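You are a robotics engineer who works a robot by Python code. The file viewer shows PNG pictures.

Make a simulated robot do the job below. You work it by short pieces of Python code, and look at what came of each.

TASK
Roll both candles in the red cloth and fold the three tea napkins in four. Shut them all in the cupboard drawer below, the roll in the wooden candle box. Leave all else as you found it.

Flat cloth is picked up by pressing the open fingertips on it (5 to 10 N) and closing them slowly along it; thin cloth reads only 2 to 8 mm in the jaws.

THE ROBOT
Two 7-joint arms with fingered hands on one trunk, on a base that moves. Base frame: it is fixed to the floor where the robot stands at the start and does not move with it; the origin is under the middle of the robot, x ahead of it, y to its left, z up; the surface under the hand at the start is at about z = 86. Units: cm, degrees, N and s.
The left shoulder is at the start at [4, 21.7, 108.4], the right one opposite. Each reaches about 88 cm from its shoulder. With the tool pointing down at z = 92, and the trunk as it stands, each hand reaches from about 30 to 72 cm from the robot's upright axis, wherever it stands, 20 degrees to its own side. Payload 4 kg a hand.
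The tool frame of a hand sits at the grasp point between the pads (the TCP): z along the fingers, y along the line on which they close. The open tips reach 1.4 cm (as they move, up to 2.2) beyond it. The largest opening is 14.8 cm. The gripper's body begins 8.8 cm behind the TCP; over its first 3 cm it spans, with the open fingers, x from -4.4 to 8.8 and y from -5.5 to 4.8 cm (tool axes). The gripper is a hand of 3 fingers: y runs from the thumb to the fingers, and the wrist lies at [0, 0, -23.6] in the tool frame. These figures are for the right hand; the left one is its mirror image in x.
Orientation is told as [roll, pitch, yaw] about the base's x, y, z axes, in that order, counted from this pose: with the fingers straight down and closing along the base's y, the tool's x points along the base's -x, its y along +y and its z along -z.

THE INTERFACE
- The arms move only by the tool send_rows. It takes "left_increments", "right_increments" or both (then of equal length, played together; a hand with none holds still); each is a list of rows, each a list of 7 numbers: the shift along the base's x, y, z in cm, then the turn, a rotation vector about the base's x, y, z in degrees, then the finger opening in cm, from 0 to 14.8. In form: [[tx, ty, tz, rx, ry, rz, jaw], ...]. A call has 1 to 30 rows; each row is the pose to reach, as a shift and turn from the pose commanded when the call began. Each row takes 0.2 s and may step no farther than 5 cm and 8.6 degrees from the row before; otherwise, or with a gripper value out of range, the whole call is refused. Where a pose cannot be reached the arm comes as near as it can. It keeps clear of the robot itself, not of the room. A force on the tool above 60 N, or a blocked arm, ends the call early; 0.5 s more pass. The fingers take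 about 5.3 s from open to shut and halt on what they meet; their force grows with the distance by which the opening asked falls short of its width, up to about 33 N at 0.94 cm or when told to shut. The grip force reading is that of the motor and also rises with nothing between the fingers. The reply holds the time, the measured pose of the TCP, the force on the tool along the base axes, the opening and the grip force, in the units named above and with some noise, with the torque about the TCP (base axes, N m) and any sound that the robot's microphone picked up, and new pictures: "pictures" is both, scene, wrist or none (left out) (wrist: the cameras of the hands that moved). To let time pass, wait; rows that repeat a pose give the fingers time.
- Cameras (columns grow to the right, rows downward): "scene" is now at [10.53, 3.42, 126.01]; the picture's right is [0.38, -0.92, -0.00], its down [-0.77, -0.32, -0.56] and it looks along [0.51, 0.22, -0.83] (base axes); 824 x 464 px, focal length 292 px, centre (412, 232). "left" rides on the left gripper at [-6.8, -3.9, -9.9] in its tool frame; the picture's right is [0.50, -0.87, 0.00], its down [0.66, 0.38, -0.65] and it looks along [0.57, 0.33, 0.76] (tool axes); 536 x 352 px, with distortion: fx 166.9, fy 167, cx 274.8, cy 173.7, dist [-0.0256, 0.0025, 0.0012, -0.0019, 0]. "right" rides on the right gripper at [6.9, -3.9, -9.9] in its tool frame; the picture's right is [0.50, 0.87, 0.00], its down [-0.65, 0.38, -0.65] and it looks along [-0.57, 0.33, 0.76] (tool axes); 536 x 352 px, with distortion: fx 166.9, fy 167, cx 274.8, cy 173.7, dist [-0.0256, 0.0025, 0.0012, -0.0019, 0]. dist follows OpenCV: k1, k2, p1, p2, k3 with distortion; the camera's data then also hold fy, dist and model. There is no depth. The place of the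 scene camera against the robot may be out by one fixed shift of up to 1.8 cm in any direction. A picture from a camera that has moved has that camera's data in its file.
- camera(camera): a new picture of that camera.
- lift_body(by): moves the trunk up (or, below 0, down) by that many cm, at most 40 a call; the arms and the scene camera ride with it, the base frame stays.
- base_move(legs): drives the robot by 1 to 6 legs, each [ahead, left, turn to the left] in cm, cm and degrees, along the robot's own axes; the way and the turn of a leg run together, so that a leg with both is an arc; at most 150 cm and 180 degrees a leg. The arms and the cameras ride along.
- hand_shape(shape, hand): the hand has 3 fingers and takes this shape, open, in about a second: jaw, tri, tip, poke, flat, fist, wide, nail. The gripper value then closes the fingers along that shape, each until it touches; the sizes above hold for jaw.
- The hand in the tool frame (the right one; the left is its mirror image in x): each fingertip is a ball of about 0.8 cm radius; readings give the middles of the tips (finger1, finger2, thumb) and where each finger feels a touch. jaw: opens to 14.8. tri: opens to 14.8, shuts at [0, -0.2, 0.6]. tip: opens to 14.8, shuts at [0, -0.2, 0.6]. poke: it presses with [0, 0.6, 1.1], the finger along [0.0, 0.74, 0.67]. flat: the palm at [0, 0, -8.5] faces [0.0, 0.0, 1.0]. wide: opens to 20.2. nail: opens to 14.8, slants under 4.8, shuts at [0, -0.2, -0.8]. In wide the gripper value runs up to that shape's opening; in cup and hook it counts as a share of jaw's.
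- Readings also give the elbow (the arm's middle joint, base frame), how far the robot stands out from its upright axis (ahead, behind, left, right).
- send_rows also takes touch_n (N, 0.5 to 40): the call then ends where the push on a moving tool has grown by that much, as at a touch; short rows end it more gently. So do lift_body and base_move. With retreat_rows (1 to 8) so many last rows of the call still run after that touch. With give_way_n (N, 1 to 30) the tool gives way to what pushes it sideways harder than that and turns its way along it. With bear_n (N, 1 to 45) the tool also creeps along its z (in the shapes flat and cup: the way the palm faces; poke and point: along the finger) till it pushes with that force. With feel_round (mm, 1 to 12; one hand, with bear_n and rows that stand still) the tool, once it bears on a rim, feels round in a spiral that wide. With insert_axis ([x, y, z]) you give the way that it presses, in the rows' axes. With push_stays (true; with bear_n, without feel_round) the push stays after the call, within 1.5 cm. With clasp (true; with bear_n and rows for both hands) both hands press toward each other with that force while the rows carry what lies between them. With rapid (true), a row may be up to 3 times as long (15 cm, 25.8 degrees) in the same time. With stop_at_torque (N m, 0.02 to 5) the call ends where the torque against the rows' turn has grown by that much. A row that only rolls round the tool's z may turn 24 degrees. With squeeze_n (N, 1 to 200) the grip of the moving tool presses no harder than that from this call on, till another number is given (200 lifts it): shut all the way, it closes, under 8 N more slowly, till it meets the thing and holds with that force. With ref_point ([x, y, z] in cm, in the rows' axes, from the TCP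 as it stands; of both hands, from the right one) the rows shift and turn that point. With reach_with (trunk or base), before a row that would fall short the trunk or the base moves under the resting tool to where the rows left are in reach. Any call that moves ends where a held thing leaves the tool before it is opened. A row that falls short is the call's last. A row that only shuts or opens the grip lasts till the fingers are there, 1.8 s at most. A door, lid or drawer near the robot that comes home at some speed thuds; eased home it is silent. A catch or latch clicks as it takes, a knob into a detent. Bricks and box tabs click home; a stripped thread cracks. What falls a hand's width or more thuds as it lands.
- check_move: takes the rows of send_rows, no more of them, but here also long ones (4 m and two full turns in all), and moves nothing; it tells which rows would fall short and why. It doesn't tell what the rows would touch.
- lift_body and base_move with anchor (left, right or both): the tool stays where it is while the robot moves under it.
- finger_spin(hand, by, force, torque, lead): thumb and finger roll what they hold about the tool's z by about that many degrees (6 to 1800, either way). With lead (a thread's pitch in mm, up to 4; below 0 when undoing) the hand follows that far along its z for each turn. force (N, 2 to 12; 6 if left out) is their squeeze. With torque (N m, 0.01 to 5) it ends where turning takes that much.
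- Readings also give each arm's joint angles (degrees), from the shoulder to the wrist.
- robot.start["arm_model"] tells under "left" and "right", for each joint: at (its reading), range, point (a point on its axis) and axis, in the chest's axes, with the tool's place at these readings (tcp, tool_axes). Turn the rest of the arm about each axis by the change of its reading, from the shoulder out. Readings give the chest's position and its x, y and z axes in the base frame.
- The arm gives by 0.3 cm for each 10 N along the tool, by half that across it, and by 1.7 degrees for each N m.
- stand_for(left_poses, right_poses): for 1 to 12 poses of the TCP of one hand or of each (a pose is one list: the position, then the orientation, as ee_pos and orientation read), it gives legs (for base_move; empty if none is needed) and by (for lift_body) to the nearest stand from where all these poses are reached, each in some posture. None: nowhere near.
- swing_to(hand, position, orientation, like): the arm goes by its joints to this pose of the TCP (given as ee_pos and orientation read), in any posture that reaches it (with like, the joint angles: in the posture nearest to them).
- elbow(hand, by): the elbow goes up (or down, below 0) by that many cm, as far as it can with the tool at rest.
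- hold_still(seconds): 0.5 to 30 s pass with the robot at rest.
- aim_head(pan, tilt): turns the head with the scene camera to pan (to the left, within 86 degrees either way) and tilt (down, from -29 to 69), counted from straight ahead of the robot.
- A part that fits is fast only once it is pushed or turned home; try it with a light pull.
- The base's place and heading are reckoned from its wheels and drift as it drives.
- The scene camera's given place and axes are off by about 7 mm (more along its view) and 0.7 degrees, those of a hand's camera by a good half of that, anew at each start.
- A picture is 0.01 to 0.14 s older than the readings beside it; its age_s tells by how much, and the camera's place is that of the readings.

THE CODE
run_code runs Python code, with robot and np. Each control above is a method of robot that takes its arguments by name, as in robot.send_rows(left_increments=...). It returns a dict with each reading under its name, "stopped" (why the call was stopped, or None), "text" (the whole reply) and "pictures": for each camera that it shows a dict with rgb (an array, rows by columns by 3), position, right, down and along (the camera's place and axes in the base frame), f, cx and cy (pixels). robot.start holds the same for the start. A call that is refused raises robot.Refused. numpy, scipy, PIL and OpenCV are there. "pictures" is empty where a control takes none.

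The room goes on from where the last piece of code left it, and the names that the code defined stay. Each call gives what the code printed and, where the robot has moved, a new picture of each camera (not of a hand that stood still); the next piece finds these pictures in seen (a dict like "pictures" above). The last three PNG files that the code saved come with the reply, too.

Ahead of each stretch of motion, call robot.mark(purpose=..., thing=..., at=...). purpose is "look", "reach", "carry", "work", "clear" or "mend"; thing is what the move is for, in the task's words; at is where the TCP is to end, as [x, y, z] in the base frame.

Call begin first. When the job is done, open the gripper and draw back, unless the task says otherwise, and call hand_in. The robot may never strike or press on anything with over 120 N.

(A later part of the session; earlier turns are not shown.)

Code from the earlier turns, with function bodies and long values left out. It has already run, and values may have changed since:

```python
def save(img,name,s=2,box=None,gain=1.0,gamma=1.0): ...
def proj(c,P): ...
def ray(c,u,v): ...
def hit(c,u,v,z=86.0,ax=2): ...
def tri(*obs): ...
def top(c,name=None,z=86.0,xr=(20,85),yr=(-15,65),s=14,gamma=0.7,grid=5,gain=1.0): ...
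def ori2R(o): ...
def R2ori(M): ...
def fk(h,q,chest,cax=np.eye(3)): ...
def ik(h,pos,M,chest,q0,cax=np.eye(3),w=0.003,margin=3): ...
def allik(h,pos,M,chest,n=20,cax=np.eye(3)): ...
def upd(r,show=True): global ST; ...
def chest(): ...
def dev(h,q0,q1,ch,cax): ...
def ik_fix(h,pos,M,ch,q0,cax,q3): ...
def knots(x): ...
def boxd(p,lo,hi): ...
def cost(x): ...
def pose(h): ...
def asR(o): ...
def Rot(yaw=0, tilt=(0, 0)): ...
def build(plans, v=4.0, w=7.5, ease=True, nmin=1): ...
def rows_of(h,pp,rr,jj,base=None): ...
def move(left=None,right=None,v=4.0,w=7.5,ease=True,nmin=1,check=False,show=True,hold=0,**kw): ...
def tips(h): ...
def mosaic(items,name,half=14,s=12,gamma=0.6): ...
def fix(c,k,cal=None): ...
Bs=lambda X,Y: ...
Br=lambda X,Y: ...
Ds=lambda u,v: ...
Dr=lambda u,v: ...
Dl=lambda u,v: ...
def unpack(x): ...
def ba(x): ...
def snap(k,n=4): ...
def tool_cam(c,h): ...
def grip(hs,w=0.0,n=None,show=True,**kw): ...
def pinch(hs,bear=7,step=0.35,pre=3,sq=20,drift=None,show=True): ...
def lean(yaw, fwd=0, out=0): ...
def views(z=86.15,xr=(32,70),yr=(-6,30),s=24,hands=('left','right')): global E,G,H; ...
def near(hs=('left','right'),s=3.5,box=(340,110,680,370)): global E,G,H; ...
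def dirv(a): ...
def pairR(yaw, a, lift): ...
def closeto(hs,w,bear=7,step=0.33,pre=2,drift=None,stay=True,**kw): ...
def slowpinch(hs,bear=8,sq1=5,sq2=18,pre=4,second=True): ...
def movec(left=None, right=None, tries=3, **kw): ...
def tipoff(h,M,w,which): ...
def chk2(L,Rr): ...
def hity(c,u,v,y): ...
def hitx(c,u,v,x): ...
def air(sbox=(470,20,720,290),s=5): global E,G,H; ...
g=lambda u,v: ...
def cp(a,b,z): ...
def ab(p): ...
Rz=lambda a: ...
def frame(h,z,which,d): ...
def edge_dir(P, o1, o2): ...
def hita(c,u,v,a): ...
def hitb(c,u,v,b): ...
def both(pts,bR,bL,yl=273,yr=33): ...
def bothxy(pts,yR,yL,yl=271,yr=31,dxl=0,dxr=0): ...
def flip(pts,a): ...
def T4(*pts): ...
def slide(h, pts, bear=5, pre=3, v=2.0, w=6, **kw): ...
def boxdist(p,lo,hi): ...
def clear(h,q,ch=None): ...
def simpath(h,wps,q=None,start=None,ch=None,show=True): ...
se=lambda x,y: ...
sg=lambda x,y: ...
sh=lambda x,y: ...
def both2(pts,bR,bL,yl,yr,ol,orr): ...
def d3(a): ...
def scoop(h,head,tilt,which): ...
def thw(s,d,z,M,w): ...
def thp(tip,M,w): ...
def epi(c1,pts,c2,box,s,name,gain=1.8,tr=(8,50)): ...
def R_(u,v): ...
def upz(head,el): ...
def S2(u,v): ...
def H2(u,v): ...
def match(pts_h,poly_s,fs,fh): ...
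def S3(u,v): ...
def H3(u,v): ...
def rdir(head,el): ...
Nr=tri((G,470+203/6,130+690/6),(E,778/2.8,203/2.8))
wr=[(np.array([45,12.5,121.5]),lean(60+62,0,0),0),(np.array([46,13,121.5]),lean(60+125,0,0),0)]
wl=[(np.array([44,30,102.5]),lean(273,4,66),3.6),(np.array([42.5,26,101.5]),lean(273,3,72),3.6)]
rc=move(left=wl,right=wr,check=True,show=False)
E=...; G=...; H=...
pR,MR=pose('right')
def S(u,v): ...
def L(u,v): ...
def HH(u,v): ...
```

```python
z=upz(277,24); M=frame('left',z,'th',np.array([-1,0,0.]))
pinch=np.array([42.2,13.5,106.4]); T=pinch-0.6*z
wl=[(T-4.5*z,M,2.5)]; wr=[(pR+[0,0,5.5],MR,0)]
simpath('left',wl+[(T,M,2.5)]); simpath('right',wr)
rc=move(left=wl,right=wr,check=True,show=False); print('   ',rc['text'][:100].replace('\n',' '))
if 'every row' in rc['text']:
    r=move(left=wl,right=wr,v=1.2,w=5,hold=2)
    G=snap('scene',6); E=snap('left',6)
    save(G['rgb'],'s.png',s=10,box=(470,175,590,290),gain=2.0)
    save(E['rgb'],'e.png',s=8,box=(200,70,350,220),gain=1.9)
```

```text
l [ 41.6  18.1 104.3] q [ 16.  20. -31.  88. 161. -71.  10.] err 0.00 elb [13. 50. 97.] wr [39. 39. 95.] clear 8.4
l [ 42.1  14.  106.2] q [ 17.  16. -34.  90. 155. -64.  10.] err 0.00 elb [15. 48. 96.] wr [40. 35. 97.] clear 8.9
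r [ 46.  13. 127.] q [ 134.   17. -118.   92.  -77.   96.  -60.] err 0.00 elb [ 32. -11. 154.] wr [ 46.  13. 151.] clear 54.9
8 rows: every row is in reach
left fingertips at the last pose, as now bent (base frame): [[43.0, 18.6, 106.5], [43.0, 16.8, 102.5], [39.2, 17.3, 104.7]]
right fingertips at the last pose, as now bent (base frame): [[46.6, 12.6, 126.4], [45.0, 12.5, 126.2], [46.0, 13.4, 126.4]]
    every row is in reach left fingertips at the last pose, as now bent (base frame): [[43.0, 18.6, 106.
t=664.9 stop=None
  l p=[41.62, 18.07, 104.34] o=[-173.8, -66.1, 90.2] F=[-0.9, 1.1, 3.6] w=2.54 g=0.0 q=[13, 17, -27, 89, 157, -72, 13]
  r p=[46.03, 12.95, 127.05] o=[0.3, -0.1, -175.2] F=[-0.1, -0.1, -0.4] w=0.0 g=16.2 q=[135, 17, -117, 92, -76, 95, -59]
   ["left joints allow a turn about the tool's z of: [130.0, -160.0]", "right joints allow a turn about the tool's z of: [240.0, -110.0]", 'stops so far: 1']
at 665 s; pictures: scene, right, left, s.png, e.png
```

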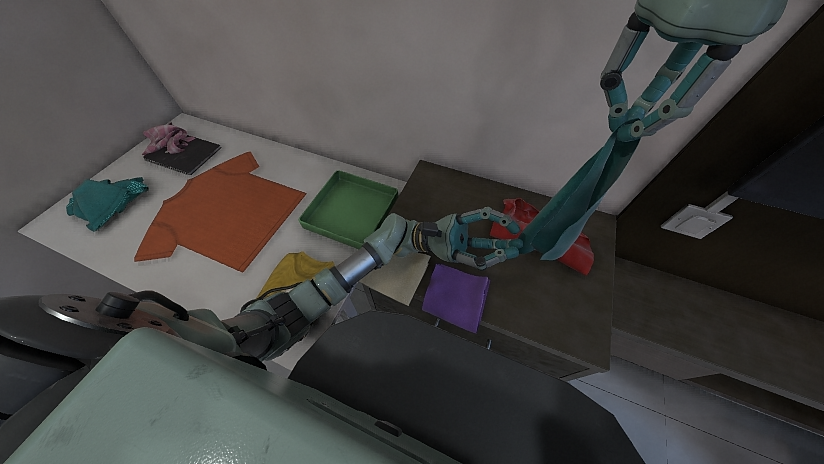

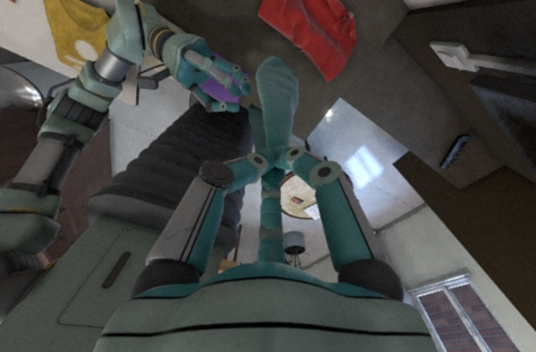

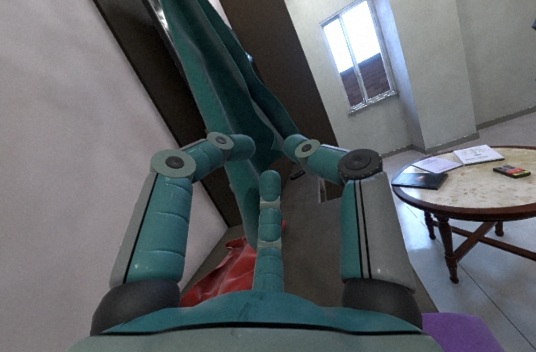

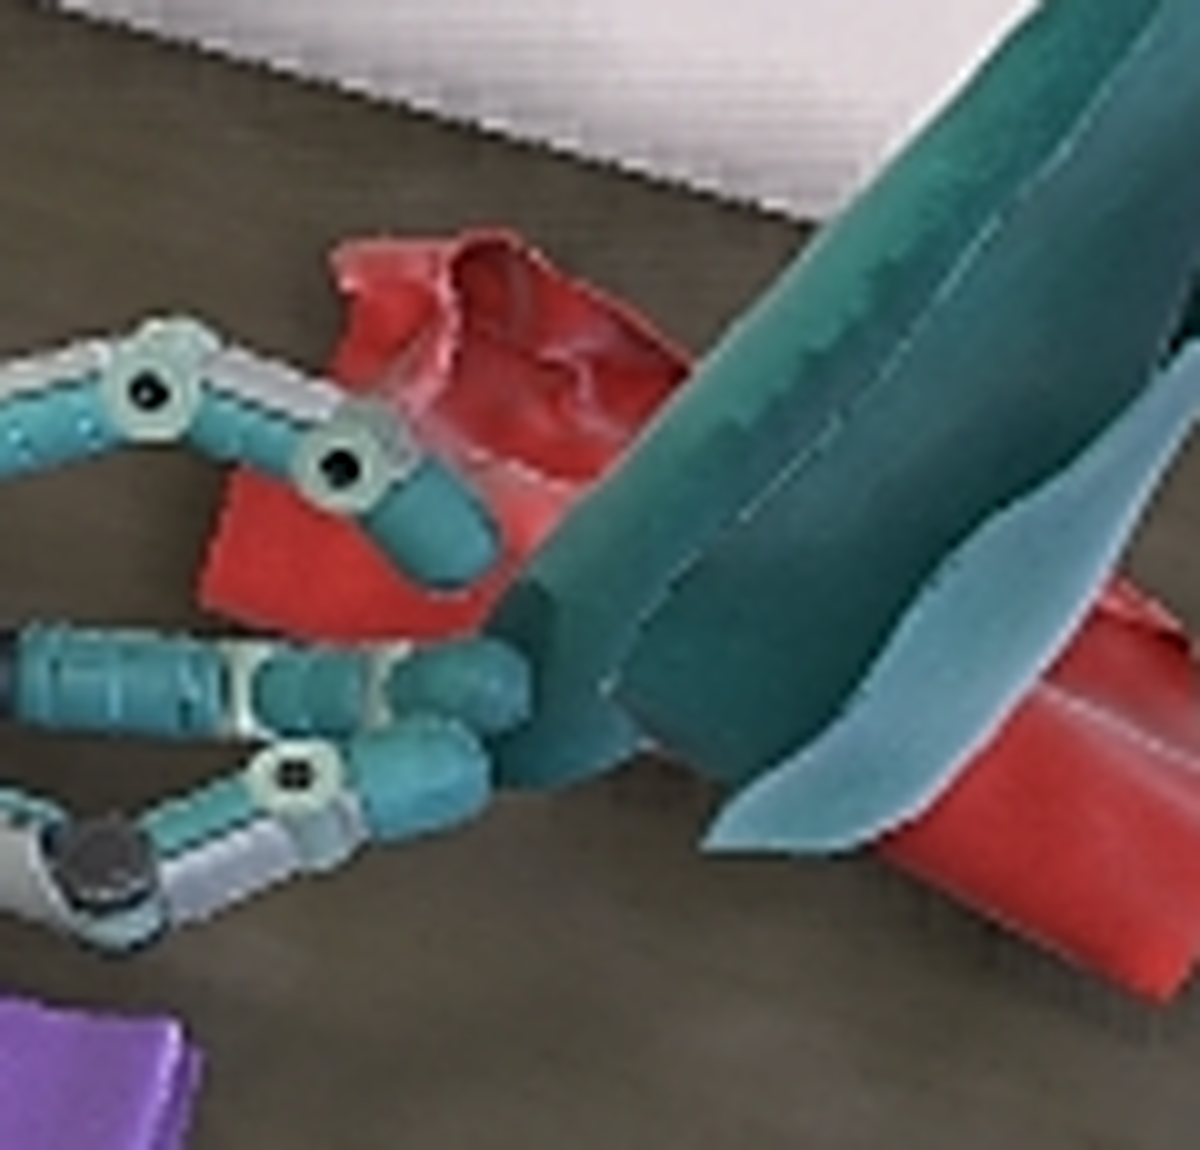

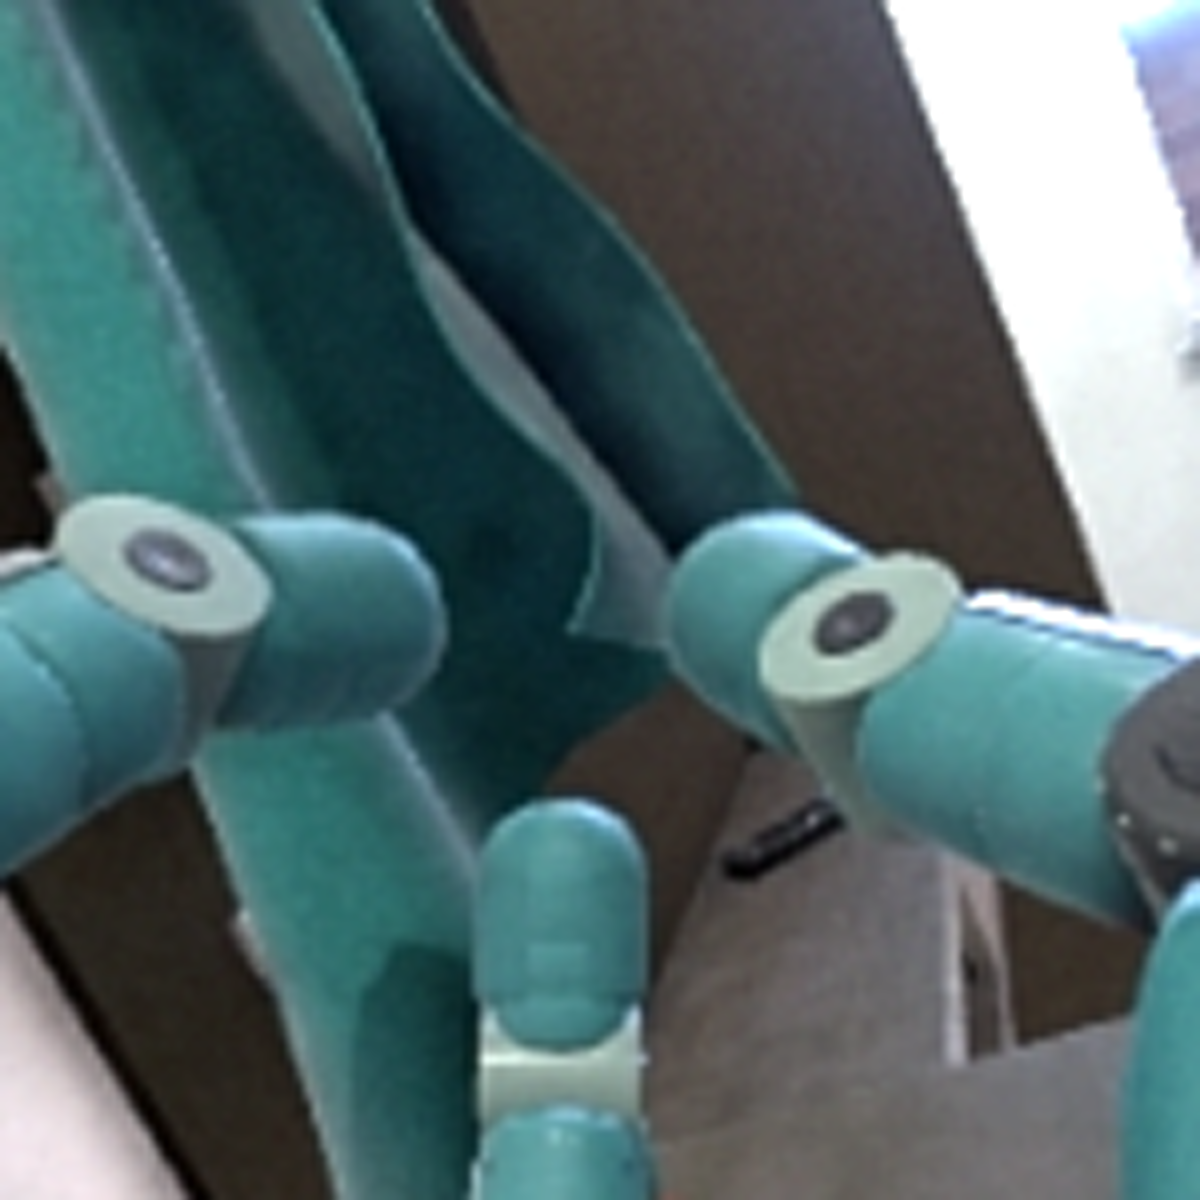

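```python
def S(u,v): return (G,470+u/10,175+v/10)
def L(u,v): return (E,200+u/8,70+v/8)
Ck=tri(S(603,692),L(568,632)); print(Ck)
print('top'); A_=match([(597,560),(585,490),(530,440),(460,365)],[(603,692),(635,625),(680,575),(750,515),(840,415)],S,L)
print('low'); B_=match([(620,642),(660,650)],[(603,692),(650,745),(740,788)],S,L)
print(tips('left'))
print('near corner ray at x=39.5',hitx(*S(703,848),39.5))
```

```text
(array([ 42.06,  15.3 , 105.08]), array([0.17, 0.17]))
top
(597, 560) 0.1 0.0 [ 41.5   15.35 105.77]
(585, 490) 0.31 0.0 [ 41.26  15.42 106.51]
(530, 440) 0.9 0.01 [ 41.58  15.45 107.24]
(460, 365) 1.93 0.0 [ 42.05  15.21 108.31]
low
(620, 642) 0.34 0.0 [ 41.84  14.89 104.78]
(660, 650) 1.0 0.0 [ 41.67  14.2  104.42]
[[ 42.69  18.39 106.16]
 [ 42.68  16.87 102.91]
 [ 39.63  17.39 104.67]]
near corner ray at x=39.5 [ 39.5         13.12884571 105.31187283]
at 665 s; pictures: none, as the robot has not moved
```

```python
pinch=np.array([42.3,13.8,106.15]); T=pinch-0.6*z
r=move(left=[(T-2.2*z+[-0.1,0,0],M,2.5),(T,M,2.5)],v=0.7)
print(tips('left'))
G=snap('scene',6); E=snap('left',6)
save(G['rgb'],'s.png',s=10,box=(470,175,590,290),gain=2.0)
save(E['rgb'],'e.png',s=8,box=(200,70,350,220),gain=1.9)
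```

```text
t=668.1 stop=None
  l p=[42.31, 14.39, 105.87] o=[-174.1, -65.6, 90.4] F=[-0.9, 1.1, 3.4] w=2.54 g=0.0 q=[14, 12, -26, 90, 150, -70, 17]
  r p=[46.03, 12.91, 127.03] o=[0.3, -0.1, -175.2] F=[-0.2, 0.4, -0.3] w=0.0 g=16.1 q=[135, 17, -117, 92, -76, 95, -59]
   ["left joints allow a turn about the tool's z of: [100.0, -170.0]", 'stops so far: 1']
[[ 43.38  14.73 107.69]
 [ 43.37  13.18 104.46]
 [ 40.32  13.72 106.2 ]]
at 668 s; pictures: scene, left, s.png, e.png
```

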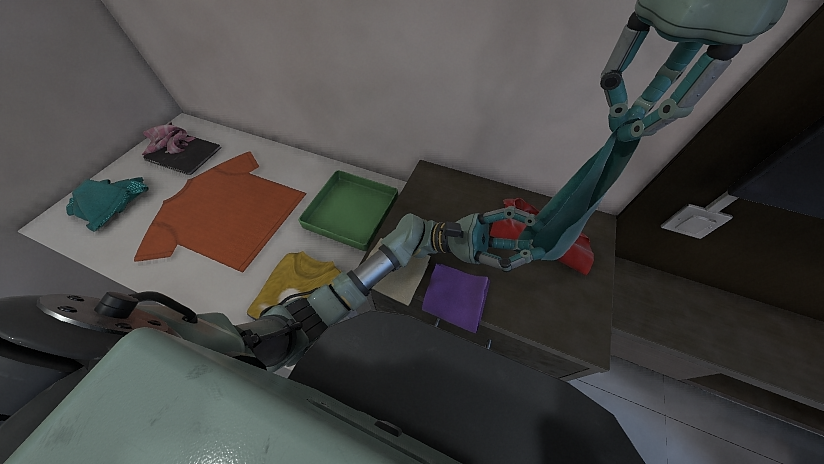

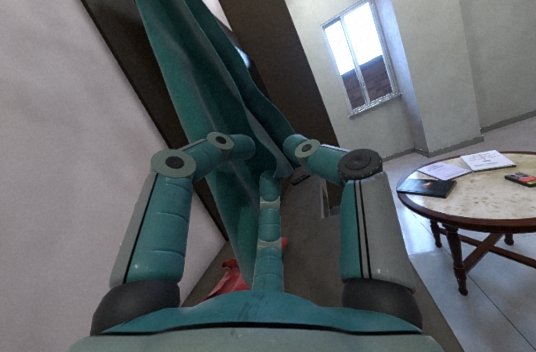

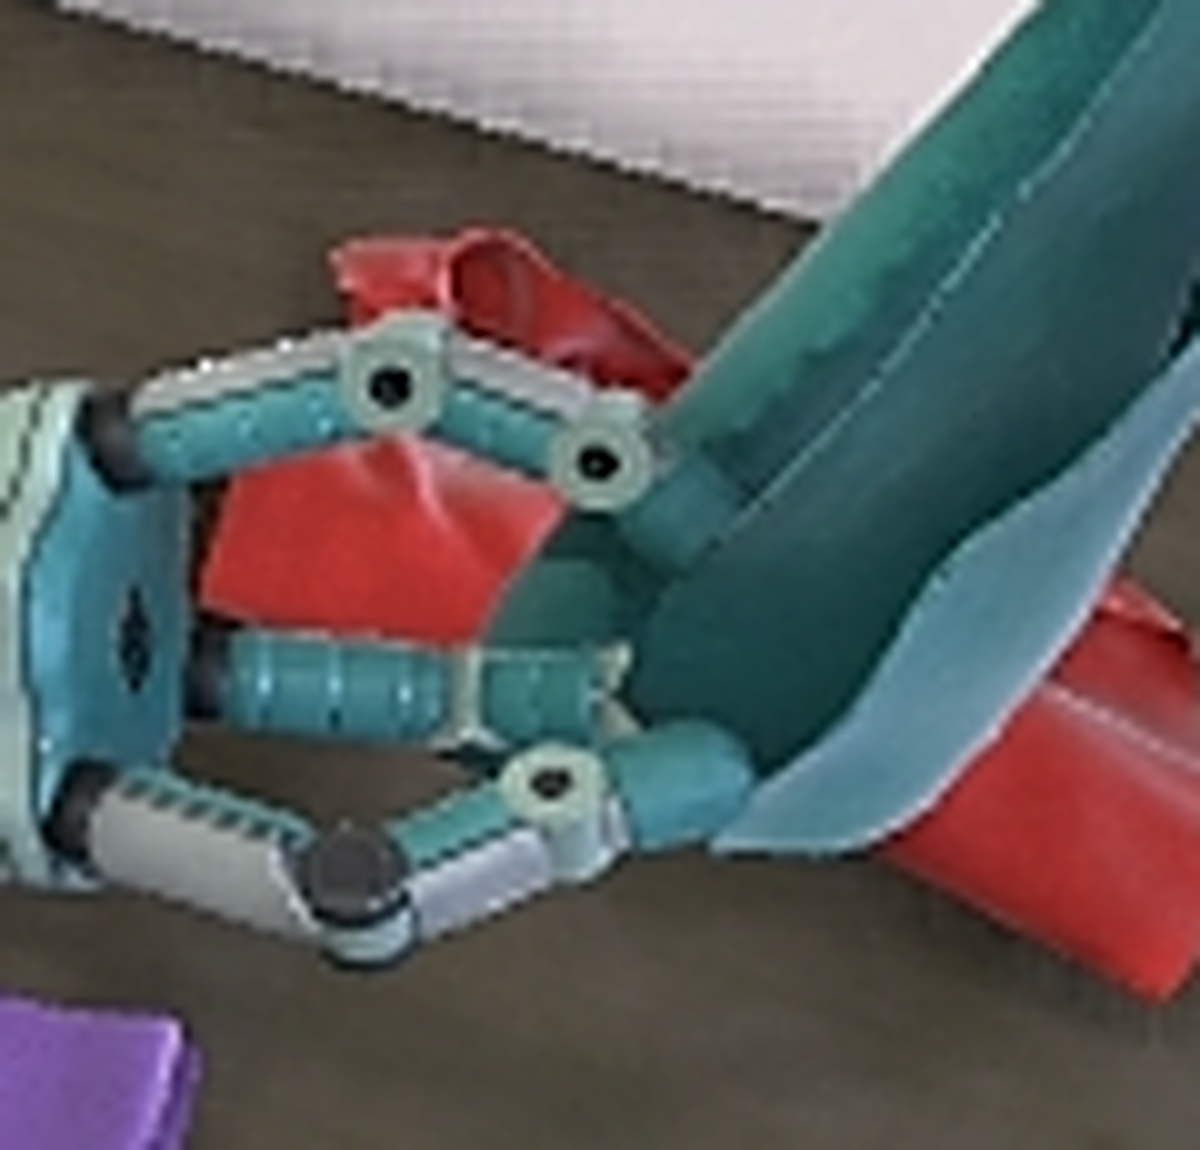

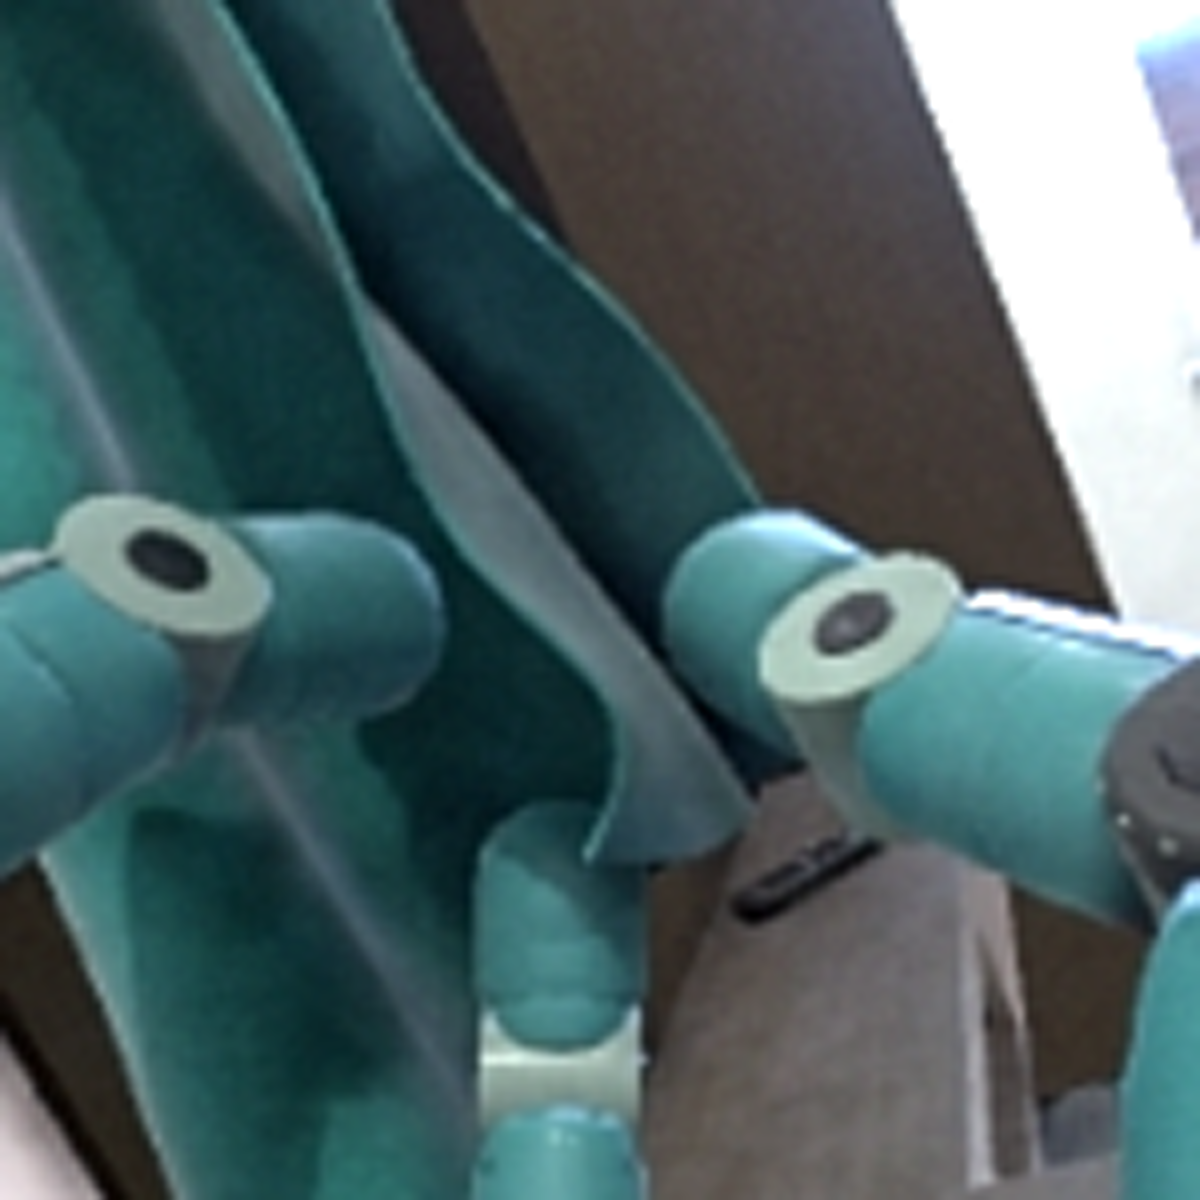

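```python
r=grip('left',0,squeeze_n=16)
E=snap('left',2); save(E['rgb'],'e.png',s=8,box=(200,70,350,220),gain=1.9)
o=both2([(0.5,111.5,0),(6.5,106.5,-3)],-2.1,20.2,273,153,30,-30)
print(type(o),len(o))
for x in (o.items() if isinstance(o,dict) else enumerate(o)):
    print(x[0]); 
    for w_ in x[1]: print('  ',np.round(w_[0],2),ab(w_[0]),np.round(w_[1][:,2],2),np.round(w_[1][:,1],2),w_[2])
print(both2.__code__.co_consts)
```

```text
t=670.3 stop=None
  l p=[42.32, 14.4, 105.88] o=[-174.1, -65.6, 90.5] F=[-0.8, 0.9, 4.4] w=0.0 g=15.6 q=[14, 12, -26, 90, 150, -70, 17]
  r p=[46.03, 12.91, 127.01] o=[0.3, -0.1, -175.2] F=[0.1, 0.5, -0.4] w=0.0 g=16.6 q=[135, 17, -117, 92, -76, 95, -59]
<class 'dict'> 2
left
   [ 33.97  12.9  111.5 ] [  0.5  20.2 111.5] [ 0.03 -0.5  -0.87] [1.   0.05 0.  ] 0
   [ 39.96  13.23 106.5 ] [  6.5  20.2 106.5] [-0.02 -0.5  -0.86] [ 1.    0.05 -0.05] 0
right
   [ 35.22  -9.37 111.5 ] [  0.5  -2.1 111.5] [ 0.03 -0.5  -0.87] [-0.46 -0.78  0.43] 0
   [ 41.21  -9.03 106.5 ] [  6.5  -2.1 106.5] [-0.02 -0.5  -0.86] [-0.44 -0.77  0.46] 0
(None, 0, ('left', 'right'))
at 671 s; pictures: scene, left, e.png
```

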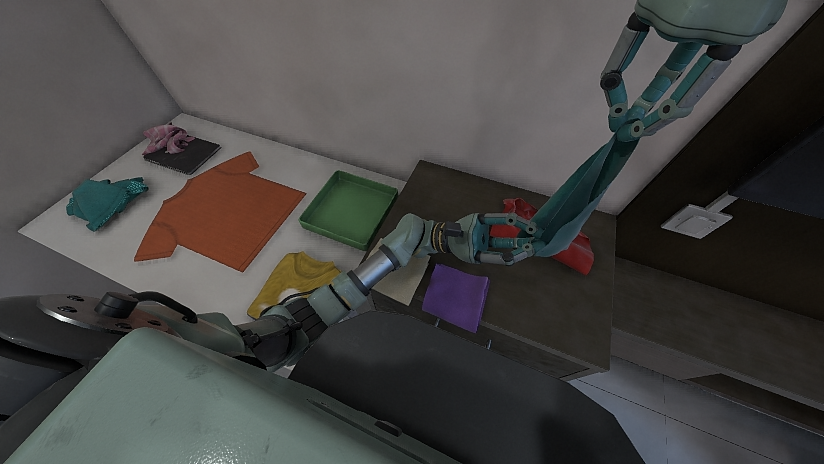

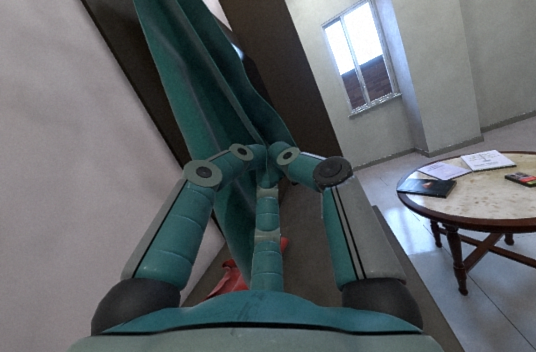

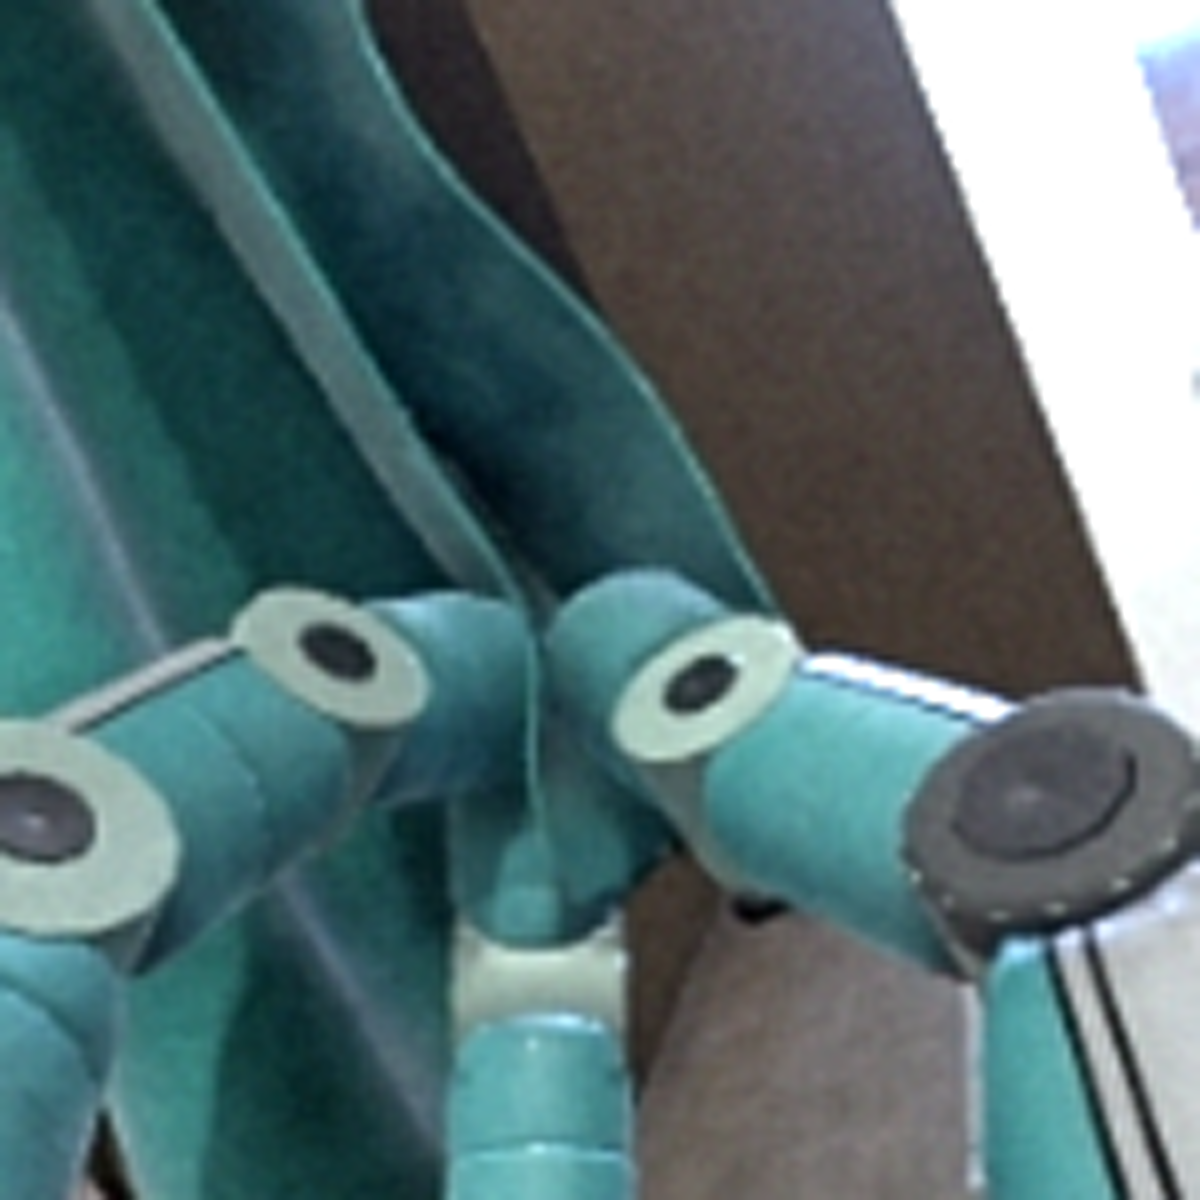

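```python
bR,bL=-2.0,19.4
o=both2([(0.5,112.0,0)],bR,bL,273,153,24,30)
wr=[(np.array([43,5,125.5]),lean(174,0,-10),0),(np.array([39,-4,120.]),lean(162,0,-22),0)]+o['right']
wl=[(np.array([40,16,109.]),lean(273,0,88),0),(np.array([37,15,113.3]),lean(273,0,55),0)]+o['left']
simpath('right',wr); simpath('left',wl)
print([round(np.linalg.norm(a[0]-b[0]),1) for a,b in zip(wr,wl)])
rc=move(left=wl,right=wr,check=True,show=False,v=2.2,w=6); print('   ',rc['text'][:200].replace('\n',' '))
if 'every row' in rc['text']:
    robot.mark(purpose='work',thing='teal tea napkin (spread)',at=list(o['right'][0][0]))
    r=move(left=wl,right=wr,v=2.2,w=6,hold=3)
    air((470,190,770,440),4)
```

```text
r [ 43.    5.  125.5] q [ 136.   36. -118.  108.  -76.   88.  -47.] err 0.00 elb [ 29. -23. 151.] wr [ 43.   1. 149.] clear 54.9
r [ 39.  -4. 120.] q [ 136.   61. -124.  121.  -78.   82.  -42.] err 0.00 elb [ 22. -35. 142.] wr [ 40. -13. 142.] clear 50.7
r [ 35.2  -9.3 112. ] q [ 131.   79. -130.  127.  -83.   78.  -43.] err 0.00 elb [ 15. -40. 134.] wr [ 36. -21. 132.] clear 42.8
l [ 40.  16. 109.] q [ 27.  30. -37. 112. 124. -58.  47.] err 0.00 elb [ 18.  56. 101.] wr [ 39.  40. 110.] clear 11.2
l [ 37.   15.  113.3] q [ 59.  34. -55. 129. 105. -74. 104.] err 0.00 elb [ 29.  58. 114.] wr [ 36.  34. 127.] clear 20.7
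l [ 34.   12.1 112. ] q [ 86.  17. -77. 125. 115. -94. 135.] err 0.00 elb [ 37.  49. 128.] wr [ 33.  22. 134.] clear 33.0
[np.float64(20.1), np.float64(20.2), np.float64(21.4)]
17 rows: every row is in reach
left fingertips at the last pose, as now bent (base frame): [[34.5, 11.4, 111.6], [34.6, 12.4, 111.2], [33.2, 11.8, 111.4]]
right fingertips at the last pose, as now bent (base frame): [[35.5, -9.3, 111.0], [34.1, -8.7, 111.3], [35.3, -8.5, 111.6]]
    every row is in reach left fingertips at the last pose, as now bent (base frame): [[34.5, 11.4, 111.6], [34.6, 12.4, 111.2], [33.2, 11.8, 111.4]] right fingertips at the last pose, as now bent (base f
t=674.6 stop=None
  l p=[34.01, 11.98, 111.96] o=[0.1, -23.8, -86.8] F=[-0.1, -3.6, 1.3] w=0.0 g=16.6 q=[89, 17, -80, 126, 113, -90, 135]
  r p=[35.17, -9.34, 111.93] o=[-26.8, -14.3, 156.8] F=[-1.5, 3.0, -0.6] w=0.0 g=16.3 q=[127, 81, -125, 127, -84, 79, -42]
   ["left joints allow a turn about the tool's z of: [340.0, -40.0]", "right joints allow a turn about the tool's z of: [210.0, -130.0]", 'stops so far: 1']
at 676 s; pictures: scene, right, left, s.png, r.png, e.png
```

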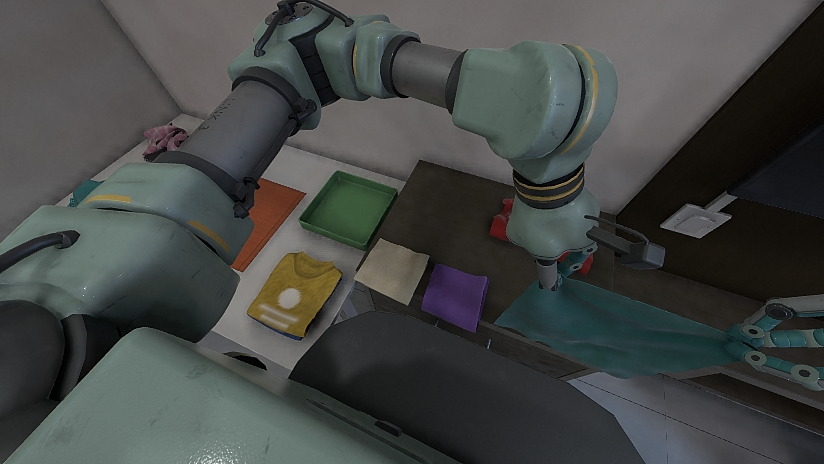

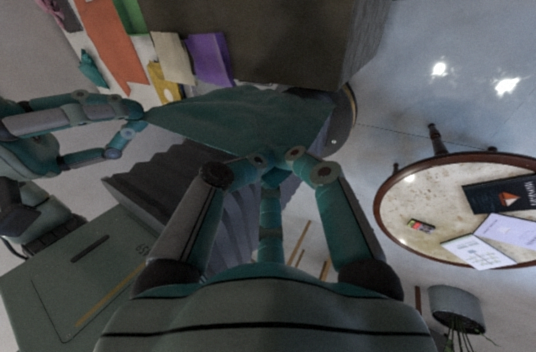

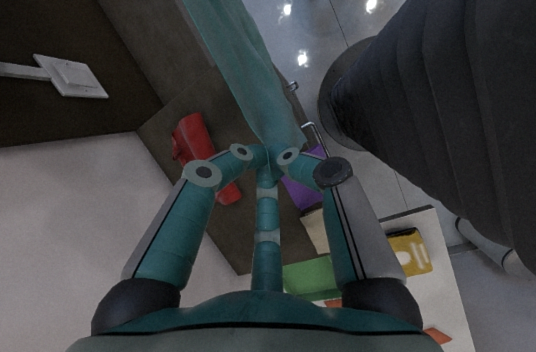

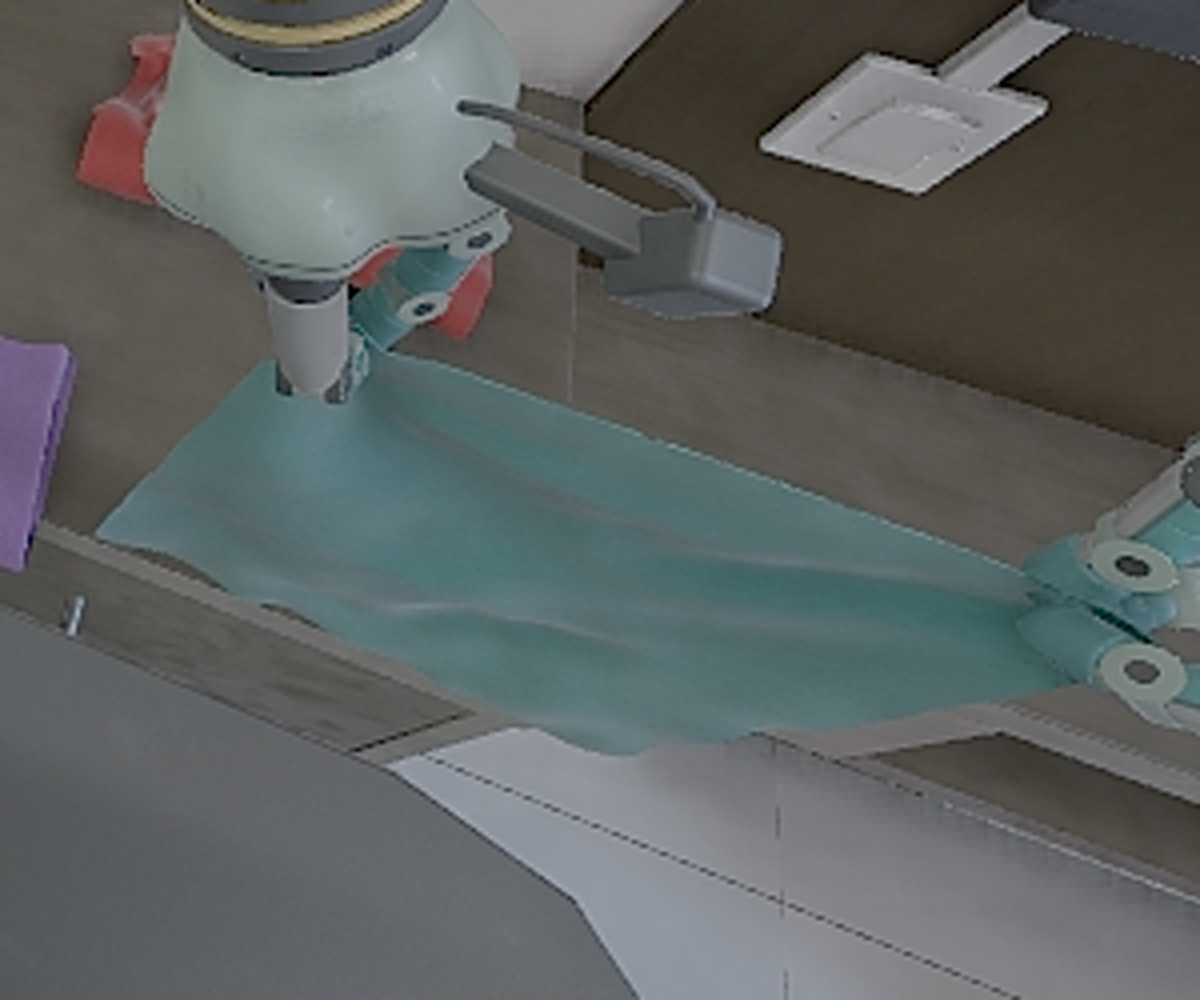

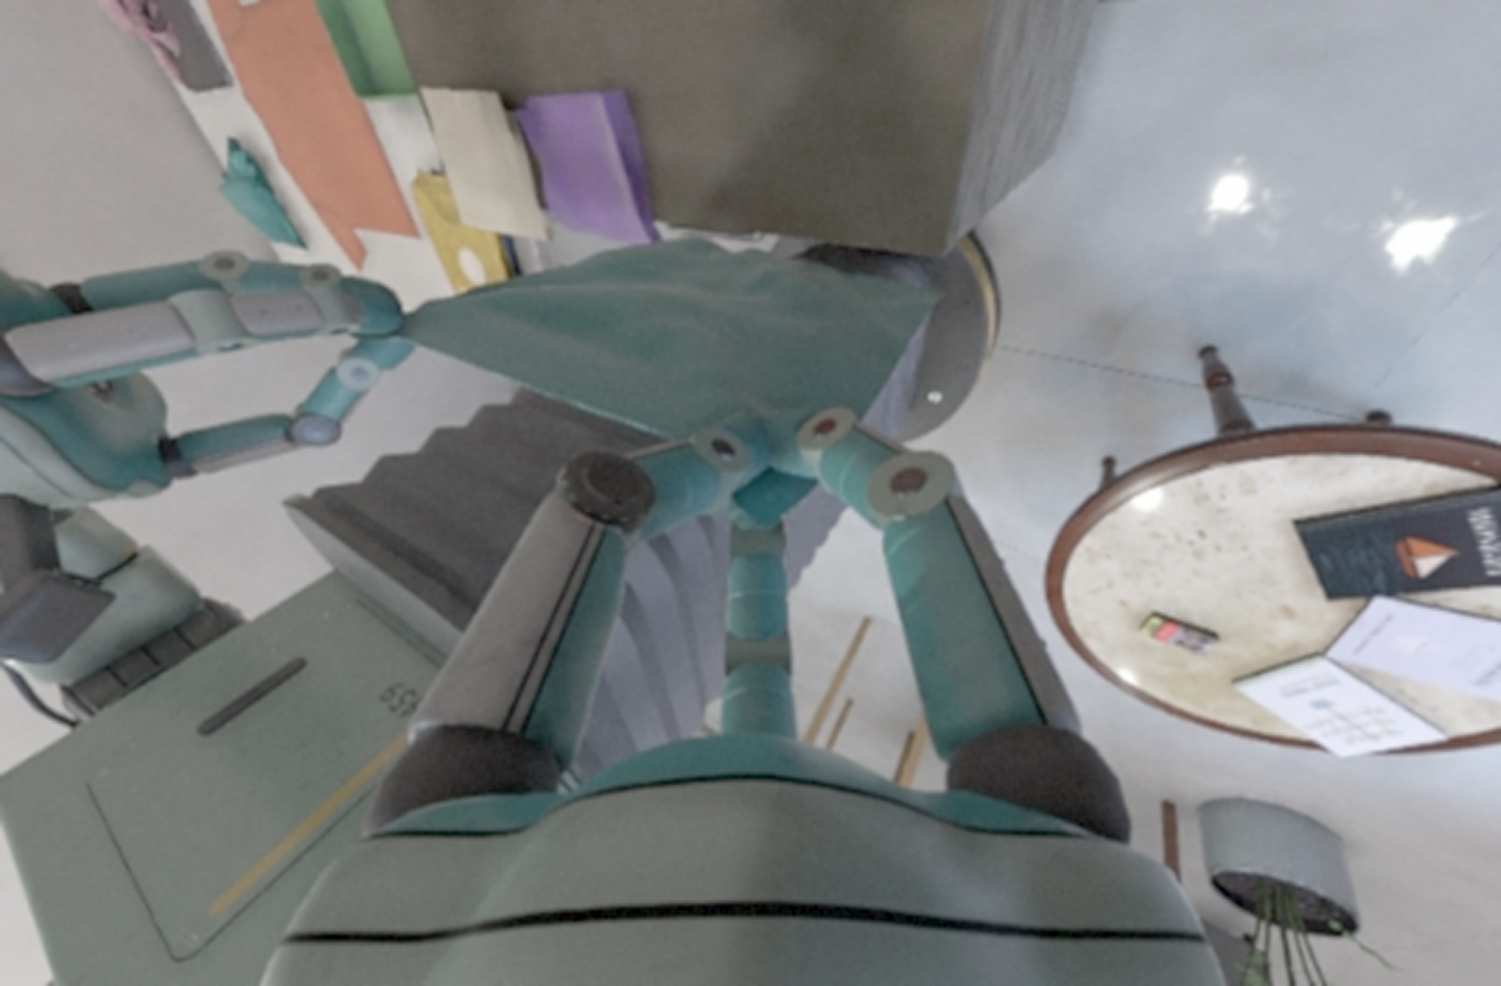

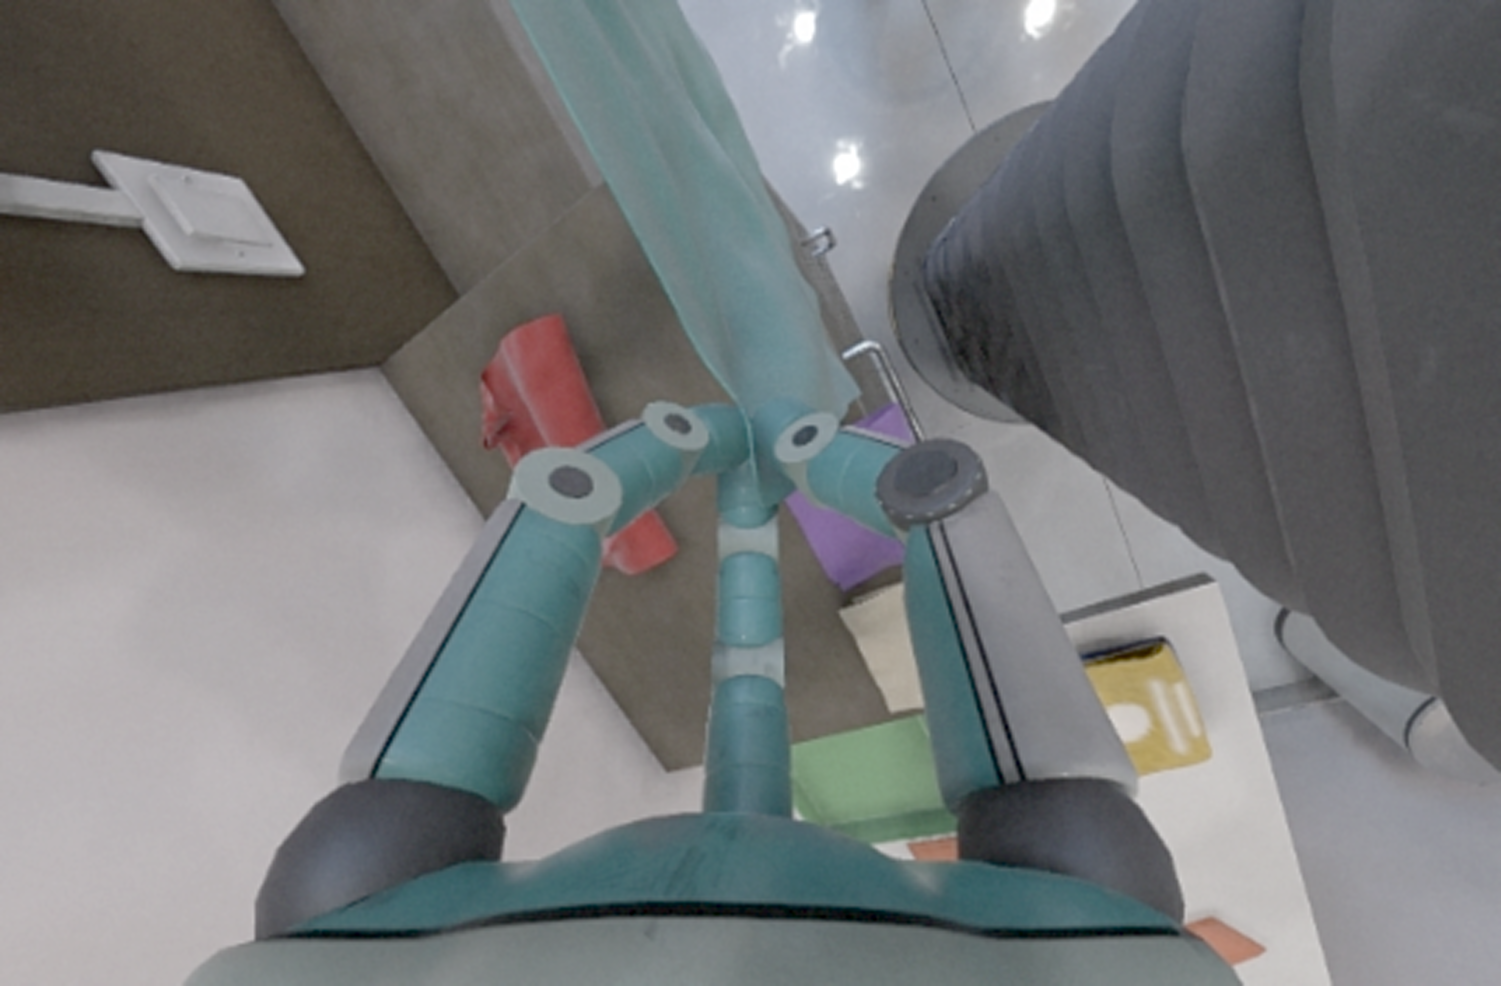

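```python
BL=tri((G,470+97/4,190+540/4),(E,860/2.8,392/2.8)); print(BL,ab(BL[0]))
for s in [(620,755),(590,750),(660,748)]:
    BR=tri((G,470+s[0]/4,190+s[1]/4),(H,940/2.8,292/2.8)); print(BR,ab(BR[0]))
bR,bL=-1.9,19.3
o=both2([(1.2,109.8,0),(6.5,106.5,-3),(12,103,-6),(19.3,98.3,-8)],bR,bL,273,153,24,30)
simpath('left',o['left']); simpath('right',o['right'])
rc=move(**o,check=True,show=False); print('   ',rc['text'][:100].replace('\n',' '))
```

```text
(array([32.72, 14.38, 87.94]), array([0.07, 0.07])) [-0.67 21.75 87.94]
(array([33.68, -9.23, 88.88]), array([0.12, 0.12])) [-1.03 -1.88 88.88]
(array([33.54, -8.83, 87.74]), array([0.19, 0.19])) [-1.14 -1.47 87.74]
(array([34.12, -9.64, 90.73]), array([0.29, 0.29])) [-0.61 -2.31 90.73]
l [ 34.7  12.  109.8] q [ 85.  18. -81. 124. 111. -90. 132.] err 0.00 elb [ 37.  49. 127.] wr [ 34.  22. 131.] clear 40.2
l [ 40.   12.3 106.5] q [ 80.  18. -80. 111. 112. -90. 118.] err 0.00 elb [ 36.  49. 124.] wr [ 41.  22. 128.] clear 36.9
l [ 45.5  12.6 103. ] q [ 75.  16. -78.  95. 115. -91. 104.] err 0.00 elb [ 36.  48. 121.] wr [ 47.  22. 124.] clear 33.3
l [52.8 13.  98.3] q [ 72.   9. -76.  70. 117. -93.  85.] err 0.00 elb [ 37.  44. 119.] wr [ 55.  23. 120.] clear 28.5
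r [ 35.9  -9.1 109.8] q [ 124.   79. -127.  126.  -85.   74.  -42.] err 0.00 elb [ 16. -40. 133.] wr [ 37. -21. 130.] clear 40.7
r [ 41.2  -8.8 106.5] q [ 115.   69. -127.  113.  -78.   69.  -48.] err 0.00 elb [ 22. -37. 134.] wr [ 43. -21. 127.] clear 37.5
r [ 46.7  -8.5 103. ] q [ 106.   59. -125.   97.  -71.   69.  -57.] err 0.00 elb [ 27. -34. 133.] wr [ 49. -20. 123.] clear 34.0
r [54.  -8.1 98.3] q [  94.   47. -122.   72.  -64.   75.  -72.] err 0.00 elb [ 33. -28. 130.] wr [ 57. -20. 119.] clear 29.5
8 rows: every row is in reach
left fingertips at the last pose, as now bent (base frame): [[53.2, 12.4, 97.9], [53.2, 13.4, 97.4], [51.9, 12.8, 97.9]]
right fingertips at the last pose, as now bent (base frame): [[54.2, -8.2, 97.4], [52.8, -7.5, 97.9], [54.1, -7.3, 98.0]]
    every row is in reach left fingertips at the last pose, as now bent (base frame): [[53.2, 12.4, 97.9
at 676 s; pictures: scene
```

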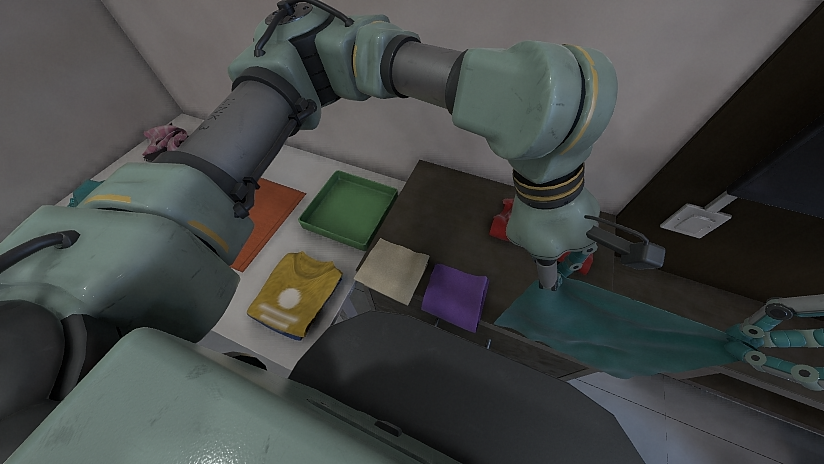

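```python
o=both2([(2.2,110.6,0),(3.4,109.0,0),(7.2,106.4,-3),(12.3,103,-6),(19.3,98.3,-8)],bR,bL,273,153,24,30)
robot.mark(purpose='work',thing='teal tea napkin (first fold)',at=list(o['right'][-1][0]))
r=move(**o,v=1.6,w=5,hold=1)
G=snap('scene',6); E=snap('left',4); H=snap('right',4)
save(G['rgb'],'s.png',s=6,box=(470,190,690,390),gain=1.7)
save(E['rgb'],'e.png',s=2.8,gain=1.5); save(H['rgb'],'r.png',s=2.8,gain=1.5)
```

```text
t=679.4 stop=None
  l p=[52.75, 12.99, 98.36] o=[-8.7, -24.1, -83.5] F=[0.1, -3.1, 2.2] w=0.0 g=16.0 q=[71, 10, -75, 72, 116, -92, 86]
  r p=[54.01, -8.16, 98.38] o=[-22.6, -22.1, 155.1] F=[-2.5, 1.0, -0.9] w=0.0 g=16.3 q=[94, 48, -119, 74, -66, 75, -70]
   ["left joints allow a turn about the tool's z of: [270.0, -120.0]", "right joints allow a turn about the tool's z of: [250.0, -100.0]", 'stops so far: 1']
at 680 s; pictures: scene, right, left, s.png, e.png, r.png
```

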